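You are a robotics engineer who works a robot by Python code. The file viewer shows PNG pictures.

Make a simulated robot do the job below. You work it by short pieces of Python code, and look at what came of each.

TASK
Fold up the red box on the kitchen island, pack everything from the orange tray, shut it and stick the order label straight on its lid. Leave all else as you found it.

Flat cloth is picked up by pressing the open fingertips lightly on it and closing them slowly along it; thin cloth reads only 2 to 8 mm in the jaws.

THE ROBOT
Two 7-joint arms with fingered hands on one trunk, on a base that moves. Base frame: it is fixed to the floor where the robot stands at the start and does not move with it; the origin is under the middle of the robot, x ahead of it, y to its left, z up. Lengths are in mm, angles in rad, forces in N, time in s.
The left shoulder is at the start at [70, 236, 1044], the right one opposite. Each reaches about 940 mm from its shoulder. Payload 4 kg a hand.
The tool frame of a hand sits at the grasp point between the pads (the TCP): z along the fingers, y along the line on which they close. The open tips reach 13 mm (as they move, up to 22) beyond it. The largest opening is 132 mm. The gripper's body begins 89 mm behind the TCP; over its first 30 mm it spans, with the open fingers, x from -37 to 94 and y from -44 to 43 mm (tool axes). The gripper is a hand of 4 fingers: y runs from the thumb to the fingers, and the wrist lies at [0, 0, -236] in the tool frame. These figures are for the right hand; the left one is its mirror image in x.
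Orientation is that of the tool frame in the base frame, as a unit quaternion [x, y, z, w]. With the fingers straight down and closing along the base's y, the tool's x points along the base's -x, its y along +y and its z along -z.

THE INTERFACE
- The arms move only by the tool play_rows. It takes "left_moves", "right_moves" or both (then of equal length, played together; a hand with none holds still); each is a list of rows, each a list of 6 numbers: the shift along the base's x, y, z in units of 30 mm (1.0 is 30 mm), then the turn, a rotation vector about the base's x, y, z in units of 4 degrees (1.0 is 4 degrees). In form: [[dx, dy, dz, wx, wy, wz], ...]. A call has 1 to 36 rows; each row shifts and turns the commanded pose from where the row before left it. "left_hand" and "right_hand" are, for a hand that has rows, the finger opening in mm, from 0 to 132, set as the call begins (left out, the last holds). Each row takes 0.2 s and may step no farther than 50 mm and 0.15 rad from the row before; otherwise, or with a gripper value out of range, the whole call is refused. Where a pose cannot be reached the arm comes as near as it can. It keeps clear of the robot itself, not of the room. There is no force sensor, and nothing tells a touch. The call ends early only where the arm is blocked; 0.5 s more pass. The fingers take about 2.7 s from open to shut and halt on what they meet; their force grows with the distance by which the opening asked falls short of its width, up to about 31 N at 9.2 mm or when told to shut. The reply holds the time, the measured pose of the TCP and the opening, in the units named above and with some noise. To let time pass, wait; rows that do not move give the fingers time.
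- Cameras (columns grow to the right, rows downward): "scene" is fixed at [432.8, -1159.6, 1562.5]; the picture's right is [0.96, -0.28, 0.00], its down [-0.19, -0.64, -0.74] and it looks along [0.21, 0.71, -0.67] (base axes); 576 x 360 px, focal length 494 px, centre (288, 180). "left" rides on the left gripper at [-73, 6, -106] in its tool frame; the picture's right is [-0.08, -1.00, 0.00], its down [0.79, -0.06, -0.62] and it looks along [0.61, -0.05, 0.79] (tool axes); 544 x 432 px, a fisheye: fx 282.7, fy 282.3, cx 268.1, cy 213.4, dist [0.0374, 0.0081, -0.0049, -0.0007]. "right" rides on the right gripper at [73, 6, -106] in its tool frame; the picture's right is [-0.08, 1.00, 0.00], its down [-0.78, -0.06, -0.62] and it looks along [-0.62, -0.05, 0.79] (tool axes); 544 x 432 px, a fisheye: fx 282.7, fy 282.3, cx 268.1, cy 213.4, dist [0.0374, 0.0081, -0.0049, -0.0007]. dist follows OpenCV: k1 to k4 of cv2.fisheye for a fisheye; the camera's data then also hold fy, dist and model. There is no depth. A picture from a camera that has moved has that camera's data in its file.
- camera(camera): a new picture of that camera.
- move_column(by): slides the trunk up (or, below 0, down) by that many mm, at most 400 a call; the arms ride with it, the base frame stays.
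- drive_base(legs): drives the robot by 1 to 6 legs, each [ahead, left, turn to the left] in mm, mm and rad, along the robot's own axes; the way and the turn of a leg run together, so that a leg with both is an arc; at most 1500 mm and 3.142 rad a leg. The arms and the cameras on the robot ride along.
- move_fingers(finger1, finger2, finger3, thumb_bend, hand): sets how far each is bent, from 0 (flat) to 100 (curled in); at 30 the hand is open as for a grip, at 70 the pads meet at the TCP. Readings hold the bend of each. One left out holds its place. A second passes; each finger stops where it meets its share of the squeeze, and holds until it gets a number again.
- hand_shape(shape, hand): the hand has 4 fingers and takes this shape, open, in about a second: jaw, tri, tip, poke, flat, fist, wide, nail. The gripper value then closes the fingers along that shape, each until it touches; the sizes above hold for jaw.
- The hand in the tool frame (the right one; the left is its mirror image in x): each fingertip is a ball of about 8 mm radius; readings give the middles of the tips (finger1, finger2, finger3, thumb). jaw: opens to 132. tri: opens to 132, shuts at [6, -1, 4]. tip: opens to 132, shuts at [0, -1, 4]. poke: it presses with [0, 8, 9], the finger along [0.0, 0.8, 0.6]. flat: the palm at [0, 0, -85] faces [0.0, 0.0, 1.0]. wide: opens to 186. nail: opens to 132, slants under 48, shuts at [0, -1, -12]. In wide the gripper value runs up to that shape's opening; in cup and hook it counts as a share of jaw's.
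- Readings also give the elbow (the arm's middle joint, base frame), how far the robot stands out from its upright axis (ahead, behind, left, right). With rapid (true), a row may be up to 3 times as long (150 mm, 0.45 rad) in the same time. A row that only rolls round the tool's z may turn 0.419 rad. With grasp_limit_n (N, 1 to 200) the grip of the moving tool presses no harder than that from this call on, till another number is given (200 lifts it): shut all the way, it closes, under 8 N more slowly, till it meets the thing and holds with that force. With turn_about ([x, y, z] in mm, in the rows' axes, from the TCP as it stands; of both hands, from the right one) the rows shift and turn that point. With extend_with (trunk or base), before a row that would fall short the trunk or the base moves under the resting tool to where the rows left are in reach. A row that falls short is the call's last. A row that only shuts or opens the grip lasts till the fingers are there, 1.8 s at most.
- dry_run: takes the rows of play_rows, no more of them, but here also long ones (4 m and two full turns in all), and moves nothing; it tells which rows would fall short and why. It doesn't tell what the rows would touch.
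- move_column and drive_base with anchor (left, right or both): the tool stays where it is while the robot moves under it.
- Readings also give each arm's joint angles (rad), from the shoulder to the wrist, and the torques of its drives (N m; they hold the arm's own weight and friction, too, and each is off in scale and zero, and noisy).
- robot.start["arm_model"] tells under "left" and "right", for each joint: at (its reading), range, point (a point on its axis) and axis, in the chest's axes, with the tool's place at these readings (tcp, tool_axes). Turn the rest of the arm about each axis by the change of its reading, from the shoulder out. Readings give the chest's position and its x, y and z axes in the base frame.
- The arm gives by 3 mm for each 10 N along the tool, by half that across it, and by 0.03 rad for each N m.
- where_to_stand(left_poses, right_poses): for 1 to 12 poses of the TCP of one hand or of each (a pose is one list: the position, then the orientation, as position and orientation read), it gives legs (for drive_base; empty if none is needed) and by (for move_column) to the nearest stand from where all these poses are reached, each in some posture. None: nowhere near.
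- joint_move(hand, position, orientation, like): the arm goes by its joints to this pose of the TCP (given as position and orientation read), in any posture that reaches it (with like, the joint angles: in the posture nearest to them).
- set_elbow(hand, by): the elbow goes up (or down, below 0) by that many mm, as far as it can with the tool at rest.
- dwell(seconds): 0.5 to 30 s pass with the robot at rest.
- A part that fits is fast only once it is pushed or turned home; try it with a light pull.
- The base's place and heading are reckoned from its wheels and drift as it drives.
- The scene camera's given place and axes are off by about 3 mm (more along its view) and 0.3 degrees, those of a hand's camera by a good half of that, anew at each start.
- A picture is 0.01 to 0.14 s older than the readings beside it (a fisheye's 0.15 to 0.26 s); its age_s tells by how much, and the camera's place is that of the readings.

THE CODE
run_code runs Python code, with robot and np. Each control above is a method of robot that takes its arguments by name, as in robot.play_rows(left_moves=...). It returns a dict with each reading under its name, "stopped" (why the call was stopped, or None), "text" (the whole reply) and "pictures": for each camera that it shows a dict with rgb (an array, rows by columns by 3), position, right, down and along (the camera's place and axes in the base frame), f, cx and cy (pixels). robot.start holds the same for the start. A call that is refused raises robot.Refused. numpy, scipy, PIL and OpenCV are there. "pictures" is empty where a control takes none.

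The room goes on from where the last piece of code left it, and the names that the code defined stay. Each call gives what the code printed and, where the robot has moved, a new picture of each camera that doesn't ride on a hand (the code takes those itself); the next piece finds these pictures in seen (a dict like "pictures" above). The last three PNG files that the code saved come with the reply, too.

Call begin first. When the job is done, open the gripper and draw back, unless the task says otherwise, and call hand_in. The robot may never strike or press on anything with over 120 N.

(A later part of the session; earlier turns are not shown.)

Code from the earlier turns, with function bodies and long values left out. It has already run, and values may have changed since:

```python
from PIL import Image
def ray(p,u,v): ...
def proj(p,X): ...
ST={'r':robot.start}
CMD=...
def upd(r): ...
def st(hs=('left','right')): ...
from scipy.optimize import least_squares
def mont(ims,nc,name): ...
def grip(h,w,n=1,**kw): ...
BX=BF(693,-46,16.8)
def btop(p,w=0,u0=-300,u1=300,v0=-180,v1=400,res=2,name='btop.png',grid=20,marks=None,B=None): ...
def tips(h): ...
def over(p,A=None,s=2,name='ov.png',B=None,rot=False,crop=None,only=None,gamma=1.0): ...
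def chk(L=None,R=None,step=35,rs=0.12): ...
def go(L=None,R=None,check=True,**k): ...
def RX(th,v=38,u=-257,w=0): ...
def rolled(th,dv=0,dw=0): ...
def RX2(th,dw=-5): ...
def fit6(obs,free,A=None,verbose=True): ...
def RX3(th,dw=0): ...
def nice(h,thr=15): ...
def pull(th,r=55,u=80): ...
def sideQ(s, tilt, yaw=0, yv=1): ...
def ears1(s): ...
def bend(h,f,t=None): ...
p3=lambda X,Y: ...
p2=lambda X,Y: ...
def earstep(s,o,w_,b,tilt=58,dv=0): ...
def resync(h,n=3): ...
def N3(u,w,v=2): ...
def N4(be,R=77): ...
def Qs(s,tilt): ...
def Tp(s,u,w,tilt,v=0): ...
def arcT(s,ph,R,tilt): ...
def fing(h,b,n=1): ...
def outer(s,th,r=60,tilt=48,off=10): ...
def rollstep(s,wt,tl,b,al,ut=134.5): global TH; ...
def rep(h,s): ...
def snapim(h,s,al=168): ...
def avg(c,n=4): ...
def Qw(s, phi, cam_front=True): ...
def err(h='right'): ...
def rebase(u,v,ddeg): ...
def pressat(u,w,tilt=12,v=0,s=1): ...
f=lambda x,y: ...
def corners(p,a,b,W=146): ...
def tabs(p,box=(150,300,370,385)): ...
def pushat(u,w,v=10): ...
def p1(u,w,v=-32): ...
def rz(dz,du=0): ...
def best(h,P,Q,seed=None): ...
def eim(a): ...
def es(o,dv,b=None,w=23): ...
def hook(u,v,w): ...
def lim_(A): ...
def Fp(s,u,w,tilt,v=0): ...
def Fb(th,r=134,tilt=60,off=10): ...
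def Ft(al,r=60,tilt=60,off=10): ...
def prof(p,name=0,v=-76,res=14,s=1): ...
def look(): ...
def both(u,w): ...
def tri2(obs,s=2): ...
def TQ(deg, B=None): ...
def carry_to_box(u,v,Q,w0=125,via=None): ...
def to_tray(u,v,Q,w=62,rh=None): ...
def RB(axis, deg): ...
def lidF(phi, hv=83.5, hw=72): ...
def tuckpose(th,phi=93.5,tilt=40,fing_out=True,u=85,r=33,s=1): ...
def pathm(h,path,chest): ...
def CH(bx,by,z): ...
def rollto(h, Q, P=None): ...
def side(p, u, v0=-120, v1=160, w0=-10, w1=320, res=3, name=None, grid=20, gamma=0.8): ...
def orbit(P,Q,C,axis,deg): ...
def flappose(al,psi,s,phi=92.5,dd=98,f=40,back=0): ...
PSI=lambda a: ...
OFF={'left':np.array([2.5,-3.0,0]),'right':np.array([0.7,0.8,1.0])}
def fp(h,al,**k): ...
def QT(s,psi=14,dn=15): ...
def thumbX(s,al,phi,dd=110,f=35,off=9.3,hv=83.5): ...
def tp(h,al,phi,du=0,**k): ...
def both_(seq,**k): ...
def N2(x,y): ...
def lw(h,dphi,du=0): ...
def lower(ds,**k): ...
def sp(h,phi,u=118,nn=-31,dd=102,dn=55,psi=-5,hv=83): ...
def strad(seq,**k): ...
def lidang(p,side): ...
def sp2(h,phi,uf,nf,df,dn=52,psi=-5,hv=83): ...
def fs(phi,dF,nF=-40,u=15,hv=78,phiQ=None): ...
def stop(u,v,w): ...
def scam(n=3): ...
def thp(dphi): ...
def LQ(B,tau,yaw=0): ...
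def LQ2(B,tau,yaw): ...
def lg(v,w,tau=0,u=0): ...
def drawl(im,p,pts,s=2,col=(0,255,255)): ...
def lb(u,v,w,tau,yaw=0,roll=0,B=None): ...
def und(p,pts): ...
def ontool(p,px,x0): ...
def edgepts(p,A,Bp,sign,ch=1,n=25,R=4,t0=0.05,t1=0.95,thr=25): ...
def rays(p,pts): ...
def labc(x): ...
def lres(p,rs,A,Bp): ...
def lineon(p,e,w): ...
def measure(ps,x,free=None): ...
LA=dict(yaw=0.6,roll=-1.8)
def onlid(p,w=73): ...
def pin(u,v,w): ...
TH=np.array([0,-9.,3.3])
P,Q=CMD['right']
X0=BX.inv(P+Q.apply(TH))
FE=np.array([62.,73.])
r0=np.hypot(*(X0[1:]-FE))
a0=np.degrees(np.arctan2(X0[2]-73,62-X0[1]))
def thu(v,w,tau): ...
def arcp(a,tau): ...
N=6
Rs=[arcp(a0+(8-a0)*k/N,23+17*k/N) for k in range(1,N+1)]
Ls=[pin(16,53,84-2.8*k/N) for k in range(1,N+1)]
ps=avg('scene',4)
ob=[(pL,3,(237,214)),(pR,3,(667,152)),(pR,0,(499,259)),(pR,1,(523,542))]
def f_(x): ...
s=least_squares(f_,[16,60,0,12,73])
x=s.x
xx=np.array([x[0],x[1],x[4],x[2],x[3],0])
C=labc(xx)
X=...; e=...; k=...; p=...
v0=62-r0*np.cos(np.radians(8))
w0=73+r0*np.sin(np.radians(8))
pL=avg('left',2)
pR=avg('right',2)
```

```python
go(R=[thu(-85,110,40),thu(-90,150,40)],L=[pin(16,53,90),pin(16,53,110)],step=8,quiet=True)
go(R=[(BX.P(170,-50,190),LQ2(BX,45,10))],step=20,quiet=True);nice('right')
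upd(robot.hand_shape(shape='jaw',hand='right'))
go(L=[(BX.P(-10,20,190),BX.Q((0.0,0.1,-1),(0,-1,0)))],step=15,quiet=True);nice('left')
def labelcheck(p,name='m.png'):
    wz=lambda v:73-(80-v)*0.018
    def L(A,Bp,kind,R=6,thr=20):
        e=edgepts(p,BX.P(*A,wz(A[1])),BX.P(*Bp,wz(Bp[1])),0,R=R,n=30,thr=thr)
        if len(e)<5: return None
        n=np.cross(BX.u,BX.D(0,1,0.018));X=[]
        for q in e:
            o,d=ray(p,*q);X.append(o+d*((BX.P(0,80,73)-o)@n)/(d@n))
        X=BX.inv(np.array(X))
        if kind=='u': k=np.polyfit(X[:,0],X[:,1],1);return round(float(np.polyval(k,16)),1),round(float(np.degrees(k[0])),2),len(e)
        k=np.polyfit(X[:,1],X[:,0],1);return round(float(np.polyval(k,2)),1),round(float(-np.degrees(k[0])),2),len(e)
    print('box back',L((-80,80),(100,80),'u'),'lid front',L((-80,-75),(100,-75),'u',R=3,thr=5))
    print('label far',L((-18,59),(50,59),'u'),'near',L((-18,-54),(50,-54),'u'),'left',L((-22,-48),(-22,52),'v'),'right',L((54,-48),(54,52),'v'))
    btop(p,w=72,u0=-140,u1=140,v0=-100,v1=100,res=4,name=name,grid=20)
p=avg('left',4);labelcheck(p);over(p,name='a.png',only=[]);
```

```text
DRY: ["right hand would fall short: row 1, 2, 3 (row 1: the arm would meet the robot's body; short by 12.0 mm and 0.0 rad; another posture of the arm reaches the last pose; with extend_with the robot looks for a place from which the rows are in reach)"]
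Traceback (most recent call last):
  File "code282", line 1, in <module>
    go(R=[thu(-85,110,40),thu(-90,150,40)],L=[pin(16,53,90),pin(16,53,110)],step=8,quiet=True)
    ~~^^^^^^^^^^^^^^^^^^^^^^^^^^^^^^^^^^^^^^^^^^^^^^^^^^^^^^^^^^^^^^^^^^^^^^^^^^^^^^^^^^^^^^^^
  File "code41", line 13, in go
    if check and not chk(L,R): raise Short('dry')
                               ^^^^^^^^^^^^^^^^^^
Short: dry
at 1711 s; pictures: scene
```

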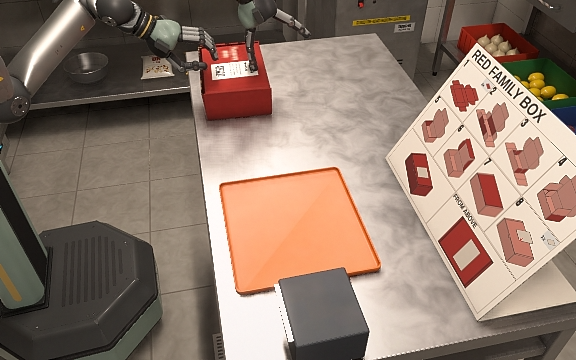

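```python
go(L=[pin(16,53,90),pin(16,53,120)],step=8,quiet=True)
P,Q=CMD['right']
go(R=[(P+BX.D(5,3,15),Q),(P+BX.D(50,15,35),Q),(BX.P(200,-30,150),LQ2(BX,35,10))],step=12);nice('right')
upd(robot.hand_shape(shape='jaw',hand='right'))
go(L=[(BX.P(-10,20,190),BX.Q((0.0,0.1,-1),(0,-1,0)))],step=15,quiet=True);nice('left')
def labelcheck(p,name='m.png'):
    wz=lambda v:73-(80-v)*0.018
    def L(A,Bp,kind,R=6,thr=20):
        e=edgepts(p,BX.P(*A,wz(A[1])),BX.P(*Bp,wz(Bp[1])),0,R=R,n=30,thr=thr)
        if len(e)<5: return None
        n=np.cross(BX.u,BX.D(0,1,0.018));X=[]
        for q in e:
            o,d=ray(p,*q);X.append(o+d*((BX.P(0,80,73)-o)@n)/(d@n))
        X=BX.inv(np.array(X))
        if kind=='u': k=np.polyfit(X[:,0],X[:,1],1);return round(float(np.polyval(k,16)),1),round(float(np.degrees(k[0])),2),len(e)
        k=np.polyfit(X[:,1],X[:,0],1);return round(float(np.polyval(k,2)),1),round(float(-np.degrees(k[0])),2),len(e)
    print('box back',L((-80,80),(100,80),'u'),'lid front',L((-80,-75),(100,-75),'u',R=3,thr=5))
    print('label far',L((-18,59),(50,59),'u'),'near',L((-18,-54),(50,-54),'u'),'left',L((-22,-48),(-22,52),'v'),'right',L((54,-48),(54,52),'v'))
    btop(p,w=72,u0=-140,u1=140,v0=-100,v1=100,res=4,name=name,grid=20)
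p=avg('left',4);labelcheck(p);over(p,name='a.png',only=[]);
```

```text
right pos [ 559.4 -221.4 1011.8] err [-1.3  0.1 -0.2] rerr [-0.  -0.1 -0.1] z [0.82, 0.08, -0.56] y [0.57, -0.07, 0.82] w 32.8 fingers q [-0.23, -0.11, 0.19, 2.3, -0.44, -1.07, 0.29]
elbow right 35 [-0.21, 0.45, -0.11, 2.3, -0.24, -1.03, 0.74]
elbow left 27 [1.88, -0.05, -2.1, 1.21, -1.12, 0.38, -0.41]
box back (80.8, 0.31, 30) lid front (-76.4, 0.38, 29)
label far (59.6, 0.24, 30) near (-56.3, 0.13, 30) left (-22.4, 0.05, 30) right (55.0, -0.22, 30)
at 1723 s; pictures: scene, m.png, a.png
```

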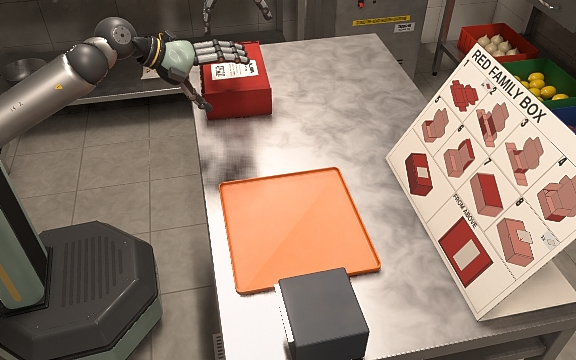

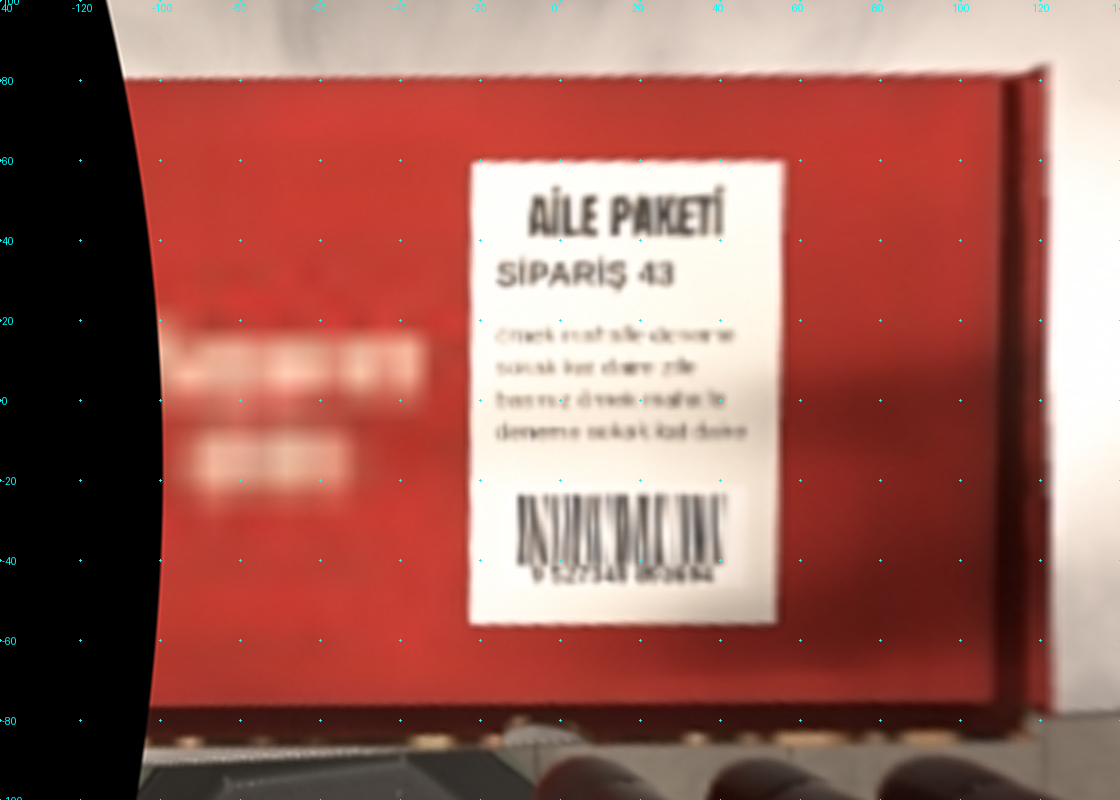

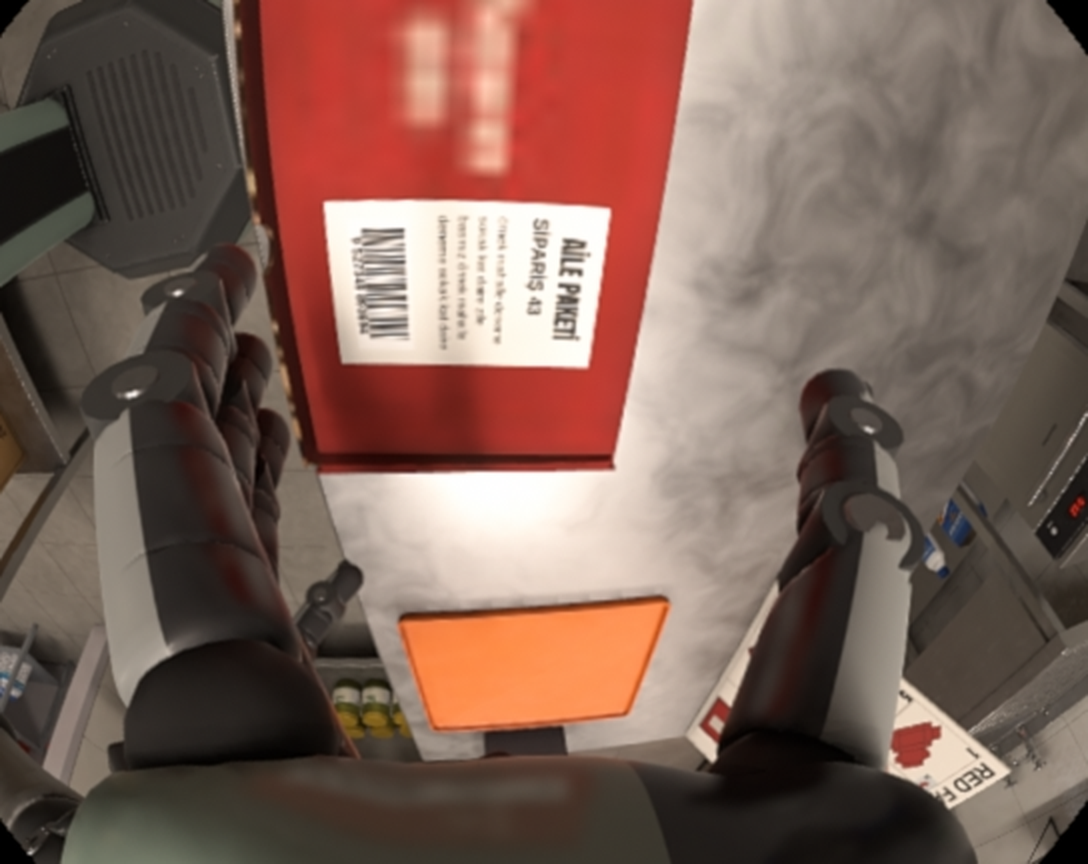

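```python
go(L=[pin(16,2,130)],step=15,quiet=True);nice('left')
def press(u,v,pre=6.5):
    wc=81.5-(55-v)*0.018
    go(L=[pin(u,v,wc+14),pin(u,v,wc+3)],step=10,quiet=True);t0=np.array(ST['r']['left_joint torques'])
    go(L=[pin(u,v,wc-pre)],step=2.5,quiet=True);upd(robot.dwell(seconds=1.5));t1=np.array(ST['r']['left_joint torques'])
    print(u,v,np.round(BX.inv(tips('left'))[:3],1).tolist(),'dtau',np.round((t1-t0)[:4],1))
    go(L=[pin(u,v,wc+3),pin(u,v,wc+14)],step=5,quiet=True)
press(16,2)
p=avg('left',2);over(p,name='a.png',only=[]);
```

```text
elbow left -29 [1.76, 0.0, -1.98, 1.33, -1.05, -0.17, -0.34]
16 2 [[-5.9, -4.1, 81.4], [16.1, -0.4, 79.4], [39.6, 0.5, 81.5]] dtau [-5.5  0.6 -2.7  1.4]
at 1731 s; pictures: scene, a.png
```

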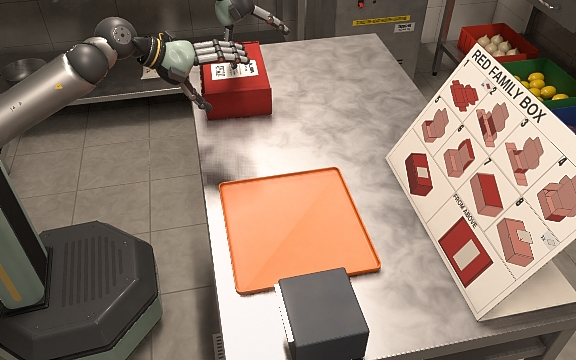

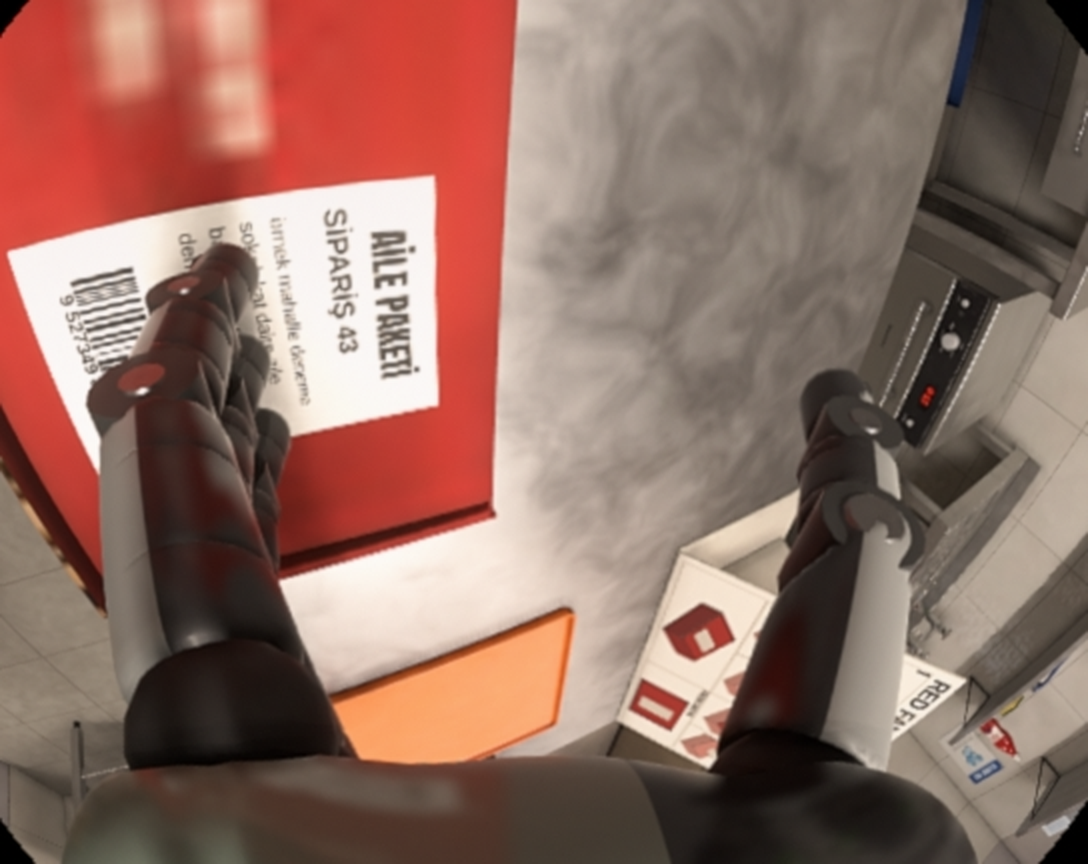

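```python
go(L=[pin(16,-10,130)],step=15,quiet=True)
grip('left',0,8,grasp_limit_n=20)
QD=BX.Q((0,0.08,-1),(0,-1,0))
def tipat(u,v,w): return BX.P(u,v,w)-QD.apply([0,-1,5])+OFF['left'],QD
go(L=[tipat(16,2,120)],step=15);nice('left');print(ST['r']['left_fingertips'])
def press(u,v,pre=5):
    wc=81.5-(55-v)*0.018
    go(L=[tipat(u,v,wc+12),tipat(u,v,wc+3)],step=10,quiet=True);t0=np.array(ST['r']['left_joint torques'])
    go(L=[tipat(u,v,wc-pre)],step=2.5,quiet=True);upd(robot.dwell(seconds=1.5));t1=np.array(ST['r']['left_joint torques'])
    print(u,v,np.round(BX.inv(tips('left')),1).tolist(),'dtau',np.round((t1-t0)[:4],1))
    go(L=[tipat(u,v,wc+3),tipat(u,v,wc+12)],step=5,quiet=True)
press(16,2)
p=avg('left',2);over(p,name='a.png',only=[]);
```

```text
left pos [611.4 -43.  987.5] err [-1.8 -0.8 -1.9] rerr [-0.3 -0.   0. ] z [0.08, -0.01, -1.0] y [-0.99, 0.11, -0.08] w 0.1 jaw q [1.67, -0.07, -1.94, 1.12, -1.22, 0.18, -0.47]
elbow left 21 [1.77, -0.11, -2.12, 1.18, -1.07, 0.32, -0.36]
[[-22.7, -5.9, -0.5], [0.8, 8.9, 6.0], [22.8, -5.5, 0.5], [0.5, -2.0, 1.5]]
16 2 [[-7.0, 7.3, 88.1], [16.0, -8.0, 79.9], [39.3, 7.3, 87.4], [15.3, 2.4, 86.4]] dtau [-6.1 -1.4 -1.9  1. ]
at 1746 s; pictures: scene, a.png
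```

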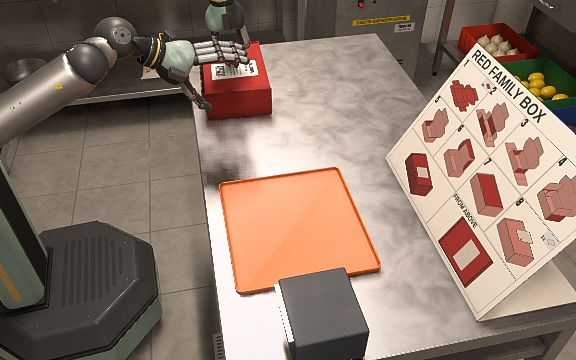

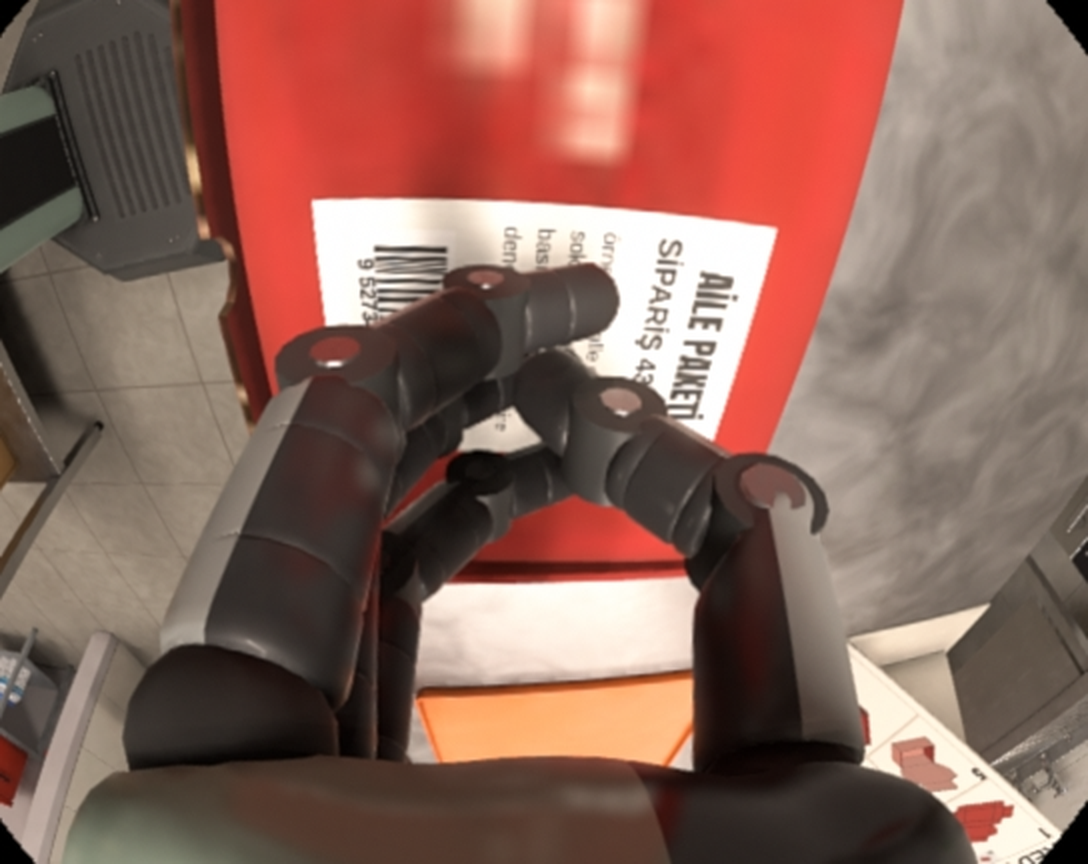

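```python
st()
```

```text
left pos [611.4 -42.9 959.9] err [-1.8 -0.7 -2.1] rerr [-0.1 -0.   0. ] z [0.08, -0.01, -1.0] y [-0.99, 0.11, -0.08] w 0.1 jaw q [1.71, -0.12, -2.14, 1.15, -1.04, 0.29, -0.37]
right pos [ 560.6 -223.7 1010.4] err [-0.1 -2.2 -1.6] rerr [-0.1 -0.2 -0.1] z [0.82, 0.08, -0.56] y [0.57, -0.07, 0.82] w 131.7 jaw q [-0.22, 0.45, -0.11, 2.3, -0.24, -1.03, 0.75]
at 1746 s; pictures: none, as the robot has not moved
```

```python
print(np.round(BX.inv(tips('left')),1))
for (u,v) in [(16,-30),(-6,-32),(38,-32)]:
    press(u,v,pre=6)
```

```text
[[-5.9  5.6 98.9]
 [17.  -8.7 89.9]
 [40.1  7.2 98.7]
 [17.   1.5 97.5]]
16 -30 [[-6.5, -25.4, 87.1], [15.6, -40.7, 78.9], [39.0, -26.2, 86.6], [16.8, -30.3, 85.8]] dtau [-5.4 -1.3 -2.6  0.3]
-6 -32 [[-28.8, -27.3, 87.4], [-6.0, -42.4, 80.4], [16.7, -28.1, 86.9], [-5.0, -32.4, 86.8]] dtau [-4.8 -0.7 -2.5  0.1]
38 -32 [[14.4, -26.9, 88.2], [37.3, -43.2, 80.2], [59.9, -27.5, 87.7], [38.3, -31.9, 87.6]] dtau [-4.6 -0.4 -3.3 -0.2]
at 1762 s; pictures: scene
```

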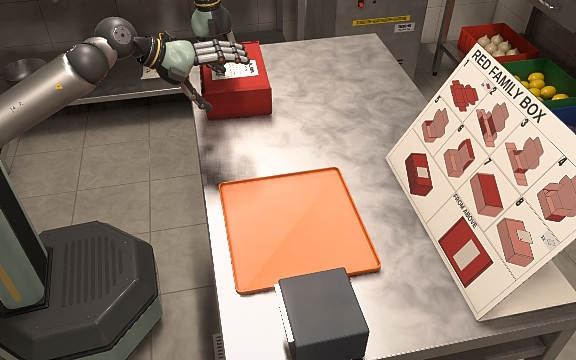

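```python
for (u,v) in [(38,12),(38,56),(16,56),(-6,56),(-6,12)]:
    press(u,v,pre=6)
go(L=[BX.P(-10,20,190) and None] ) if False else None
```

```text
38 12 [[14.4, 15.0, 89.8], [37.3, -1.4, 81.9], [59.9, 14.4, 89.3], [37.2, 8.7, 89.0]] dtau [-5.4 -0.9 -2.4  0.5]
38 56 [[14.8, 58.3, 90.6], [38.6, 44.0, 83.3], [60.1, 58.1, 90.0], [37.4, 52.4, 89.7]] dtau [-7.   0.5 -1.9  1.1]
16 56 [[-7.0, 59.2, 90.3], [15.9, 44.1, 81.6], [38.3, 59.0, 89.7], [16.5, 52.7, 90.4]] dtau [-7.4 -0.4 -1.7  1.4]
-6 56 [[-30.6, 58.9, 90.8], [-7.6, 43.8, 82.1], [14.7, 58.7, 90.2], [-7.4, 51.8, 90.9]] dtau [-7.  -1.2 -1.6  1.4]
-6 12 [[-30.1, 15.3, 89.6], [-7.2, 0.1, 80.9], [15.2, 15.0, 89.0], [-7.0, 8.2, 89.7]] dtau [-6.1 -1.3 -2.6  0.8]
at 1789 s; pictures: scene
```

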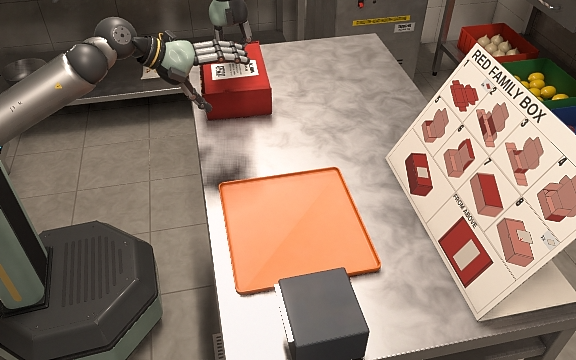

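```python
go(L=[tipat(-6,12,130)],quiet=True)
go(L=[(BX.P(-10,20,190),BX.Q((0,0.1,-1),(0,-1,0)))],lh=132)
upd(robot.dwell(seconds=1.5))
p=avg('left',4)
labelcheck(p)
from PIL import Image
Image.fromarray(np.clip(p['rgb'],0,255).astype(np.uint8)).resize((1088,864),Image.LANCZOS).save('l.png')
```

```text
left pos [ 633.   -18.8 1052.1] err [-1.5 -0.2  0.1] rerr [-0.2  0.3  0. ] z [0.09, -0.02, -1.0] y [-0.99, 0.11, -0.1] w 131.9 jaw q [1.82, -0.03, -2.0, 1.17, -1.21, 0.32, -0.47]
box back (80.9, 0.17, 30) lid front (-75.2, 0.3, 30)
label far (59.9, 0.05, 30) near (-55.2, 0.13, 30) left (-21.7, -0.06, 30) right (55.1, -0.41, 30)
at 1792 s; pictures: scene, m.png, l.png
```

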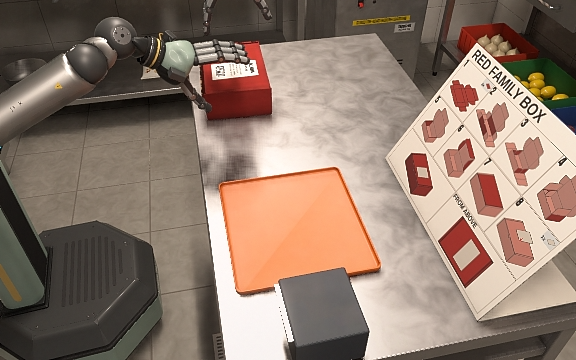

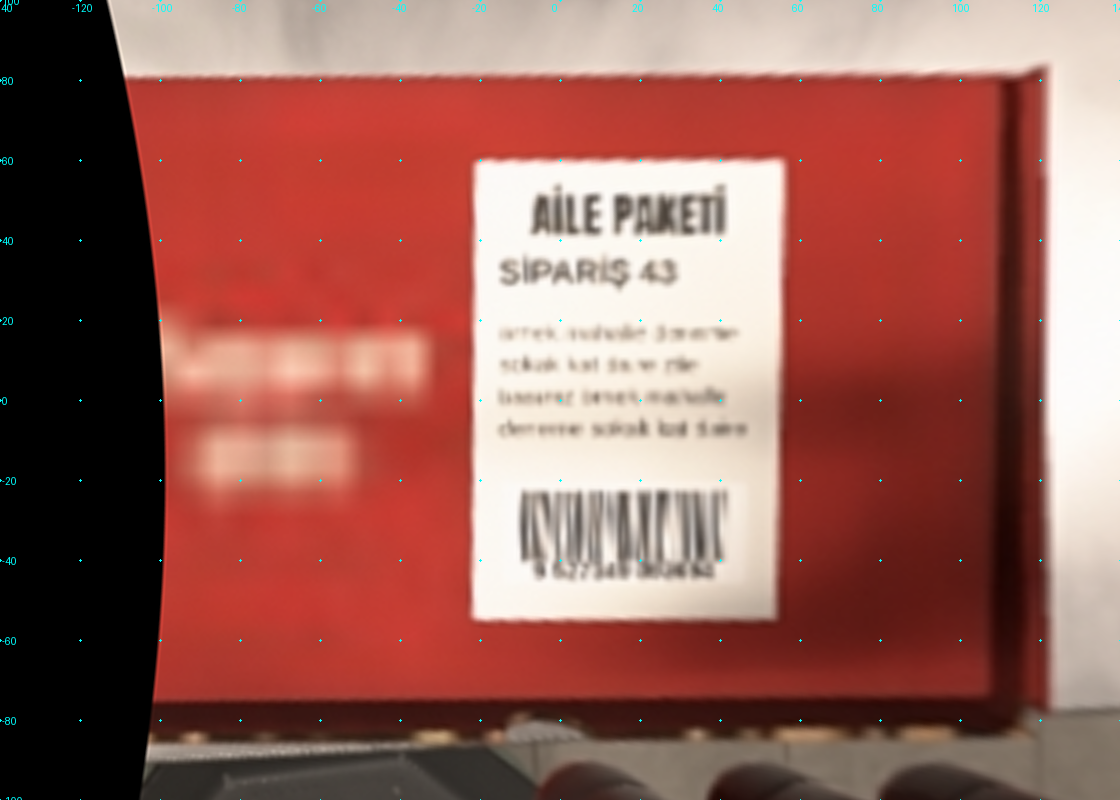

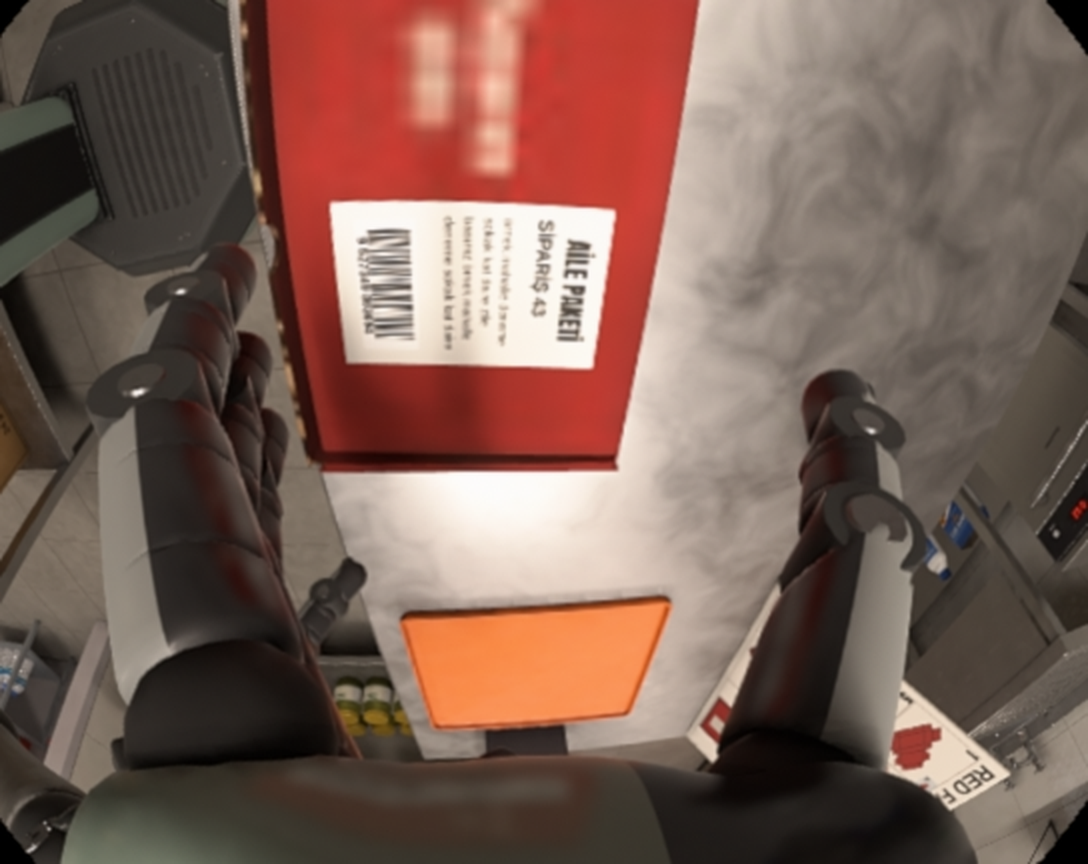

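```python
QL=BX.Q((0,0.1,-1),(0,-1,0))
go(L=[(BX.P(-60,20,250),QL),(BX.P(-200,0,290),QL)],lh=132)
QR=LQ2(BX,35,10)
for tgt in [(280,-10,300),(260,0,260),(260,-20,220),(240,-30,200)]:
    ok=chk(None,[(BX.P(*tgt),QR)])
    print(tgt,ok)
    if ok:
        go(R=[(BX.P(*tgt),QR)],rh=132);break
upd(robot.dwell(seconds=5))
pl=avg('left',3);pr=avg('right',3)
im=np.hstack([np.clip(pl['rgb'],0,255),np.clip(pr['rgb'],0,255)]).astype(np.uint8)
Image.fromarray(im).resize((1632,648),Image.LANCZOS).save('l.png')
ps=avg('scene',4)
Image.fromarray(np.clip(ps['rgb'],0,255).astype(np.uint8)).crop((170,20,330,140)).resize((1120,840),Image.LANCZOS).save('s.png')
```

```text
left pos [ 634.7  173.1 1151.4] err [-1.8  0.7 -0.6] rerr [-0.2  0.3  0. ] z [0.09, -0.02, -1.0] y [-0.99, 0.11, -0.1] w 132.1 jaw q [2.09, 0.41, -2.1, 1.48, -1.25, 0.43, -0.66]
(280, -10, 300) True
right pos [ 570.1 -304.5 1162.3] err [-1.3 -1.3  0.3] rerr [-0.  -0.1 -0.1] z [0.82, 0.08, -0.56] y [0.57, -0.07, 0.82] w 131.7 jaw q [0.3, 1.07, 0.01, 2.4, -1.32, -0.74, 2.17]
at 1801 s; pictures: scene, l.png, s.png
```

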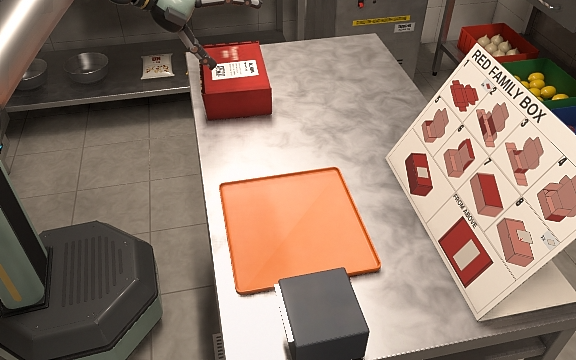

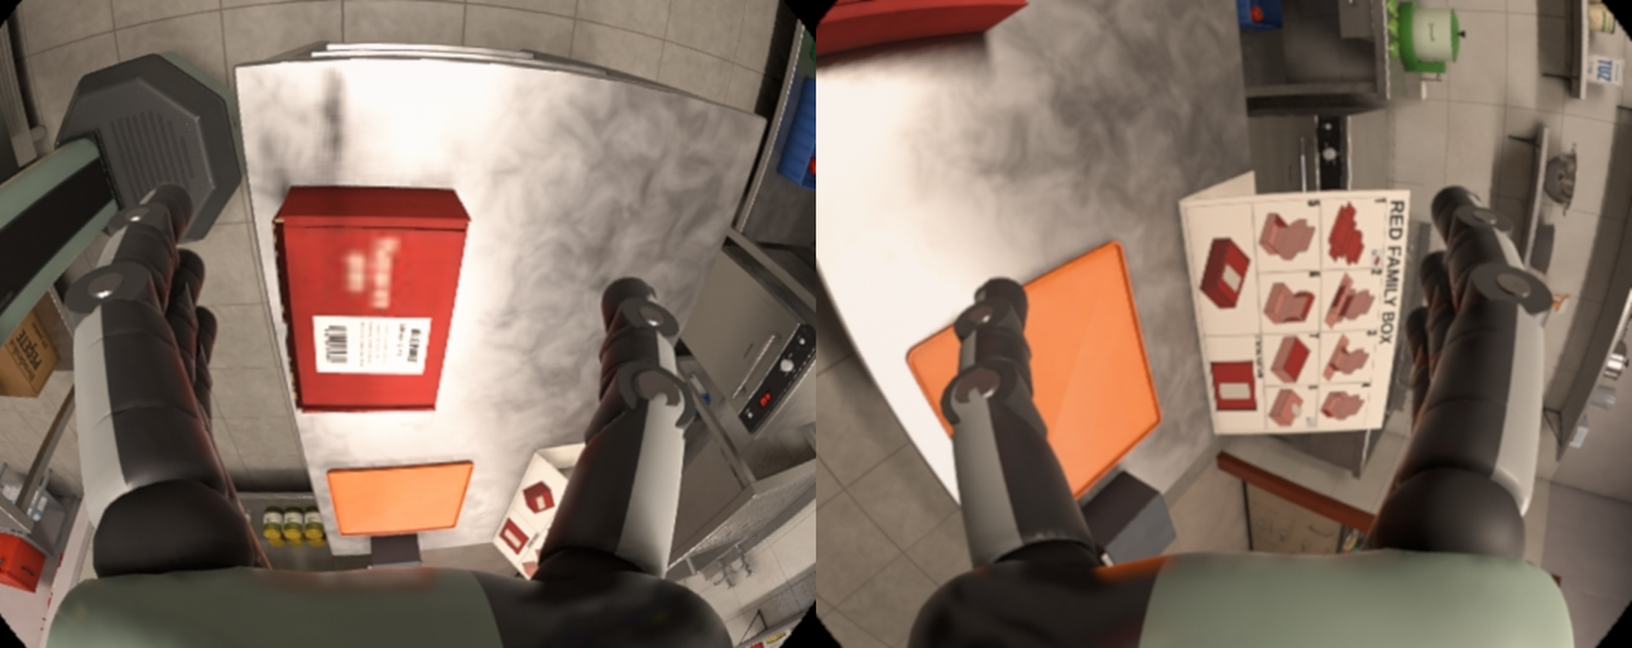

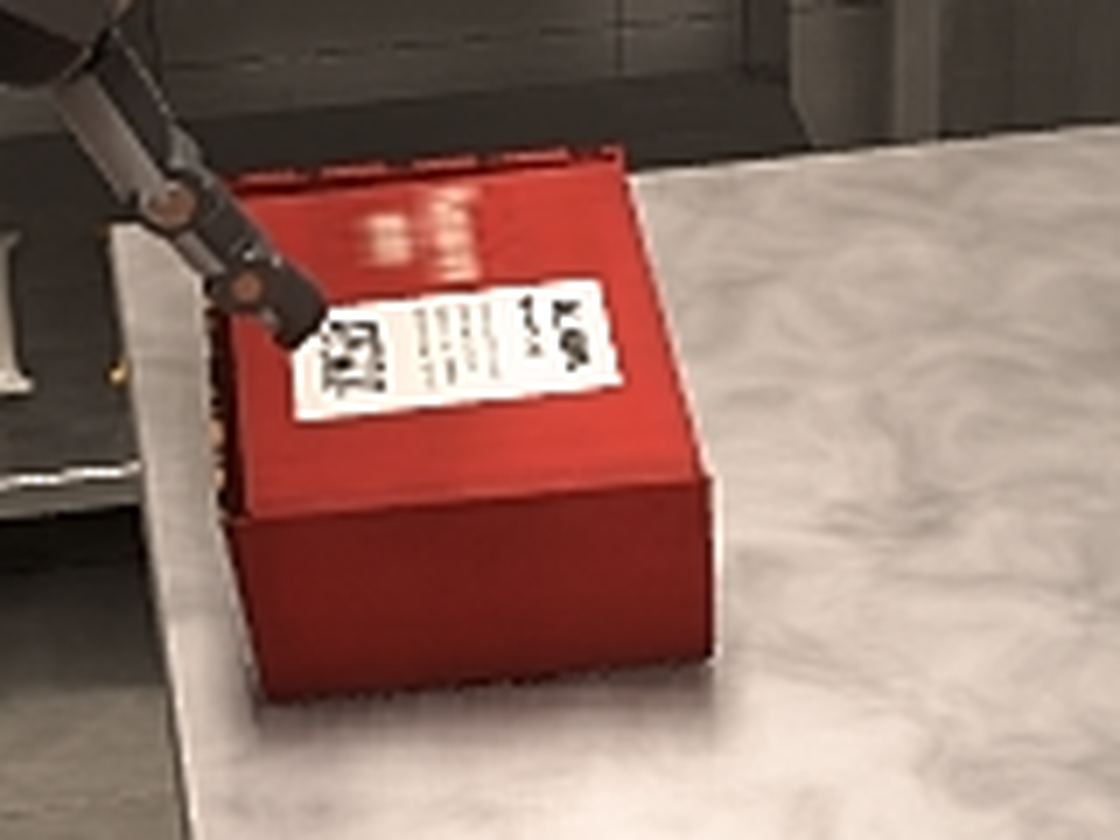

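```python
s0=robot.start['pictures']['scene']['rgb']
ps=avg('scene',3)
im=np.vstack([s0,np.clip(ps['rgb'],0,255).astype(np.uint8)])
Image.fromarray(im).resize((1152,1440),Image.LANCZOS).save('s.png')
st()
```

```text
left pos [ 633.8  172.3 1151.9] err [-2.7 -0.1 -0.1] rerr [-0.1  0.3  0. ] z [0.09, -0.01, -1.0] y [-0.99, 0.11, -0.09] w 132.1 jaw q [2.1, 0.41, -2.1, 1.48, -1.25, 0.43, -0.66]
right pos [ 572.  -302.5 1161.3] err [ 0.6  0.7 -0.7] rerr [-0.1 -0.1 -0. ] z [0.82, 0.08, -0.56] y [0.57, -0.07, 0.82] w 131.7 jaw q [0.3, 1.06, 0.01, 2.4, -1.32, -0.74, 2.17]
at 1801 s; pictures: s.png
```

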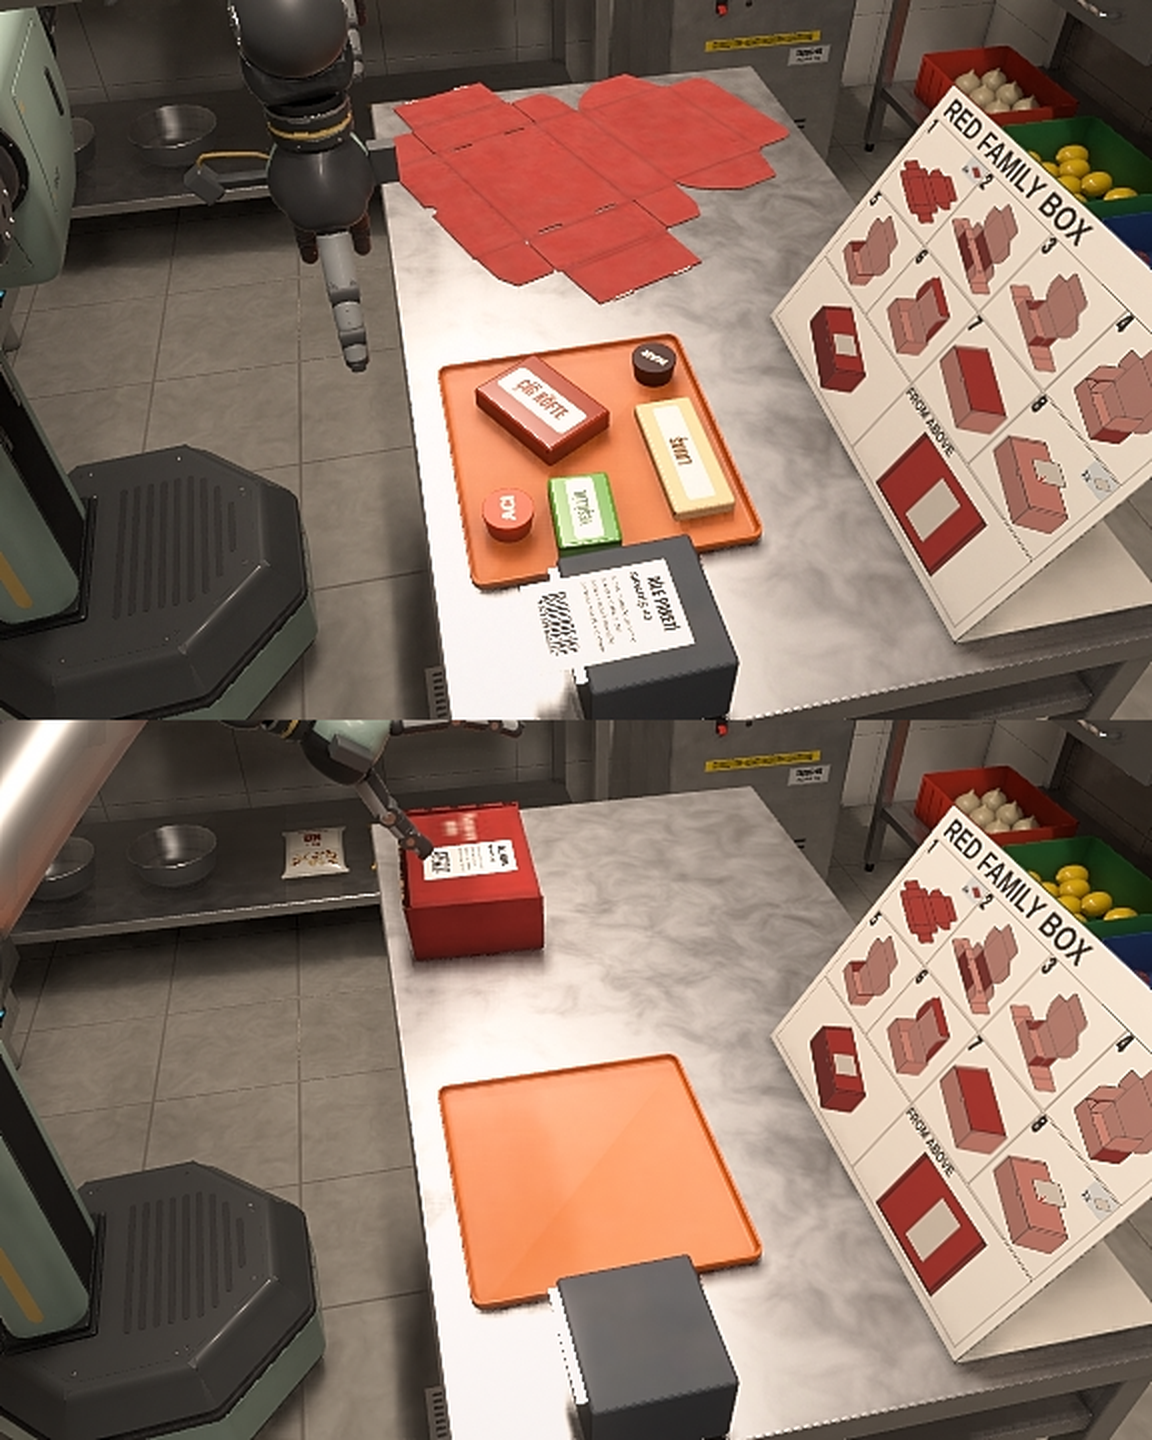

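Request:
hand_in()

```text
Handed in.
```

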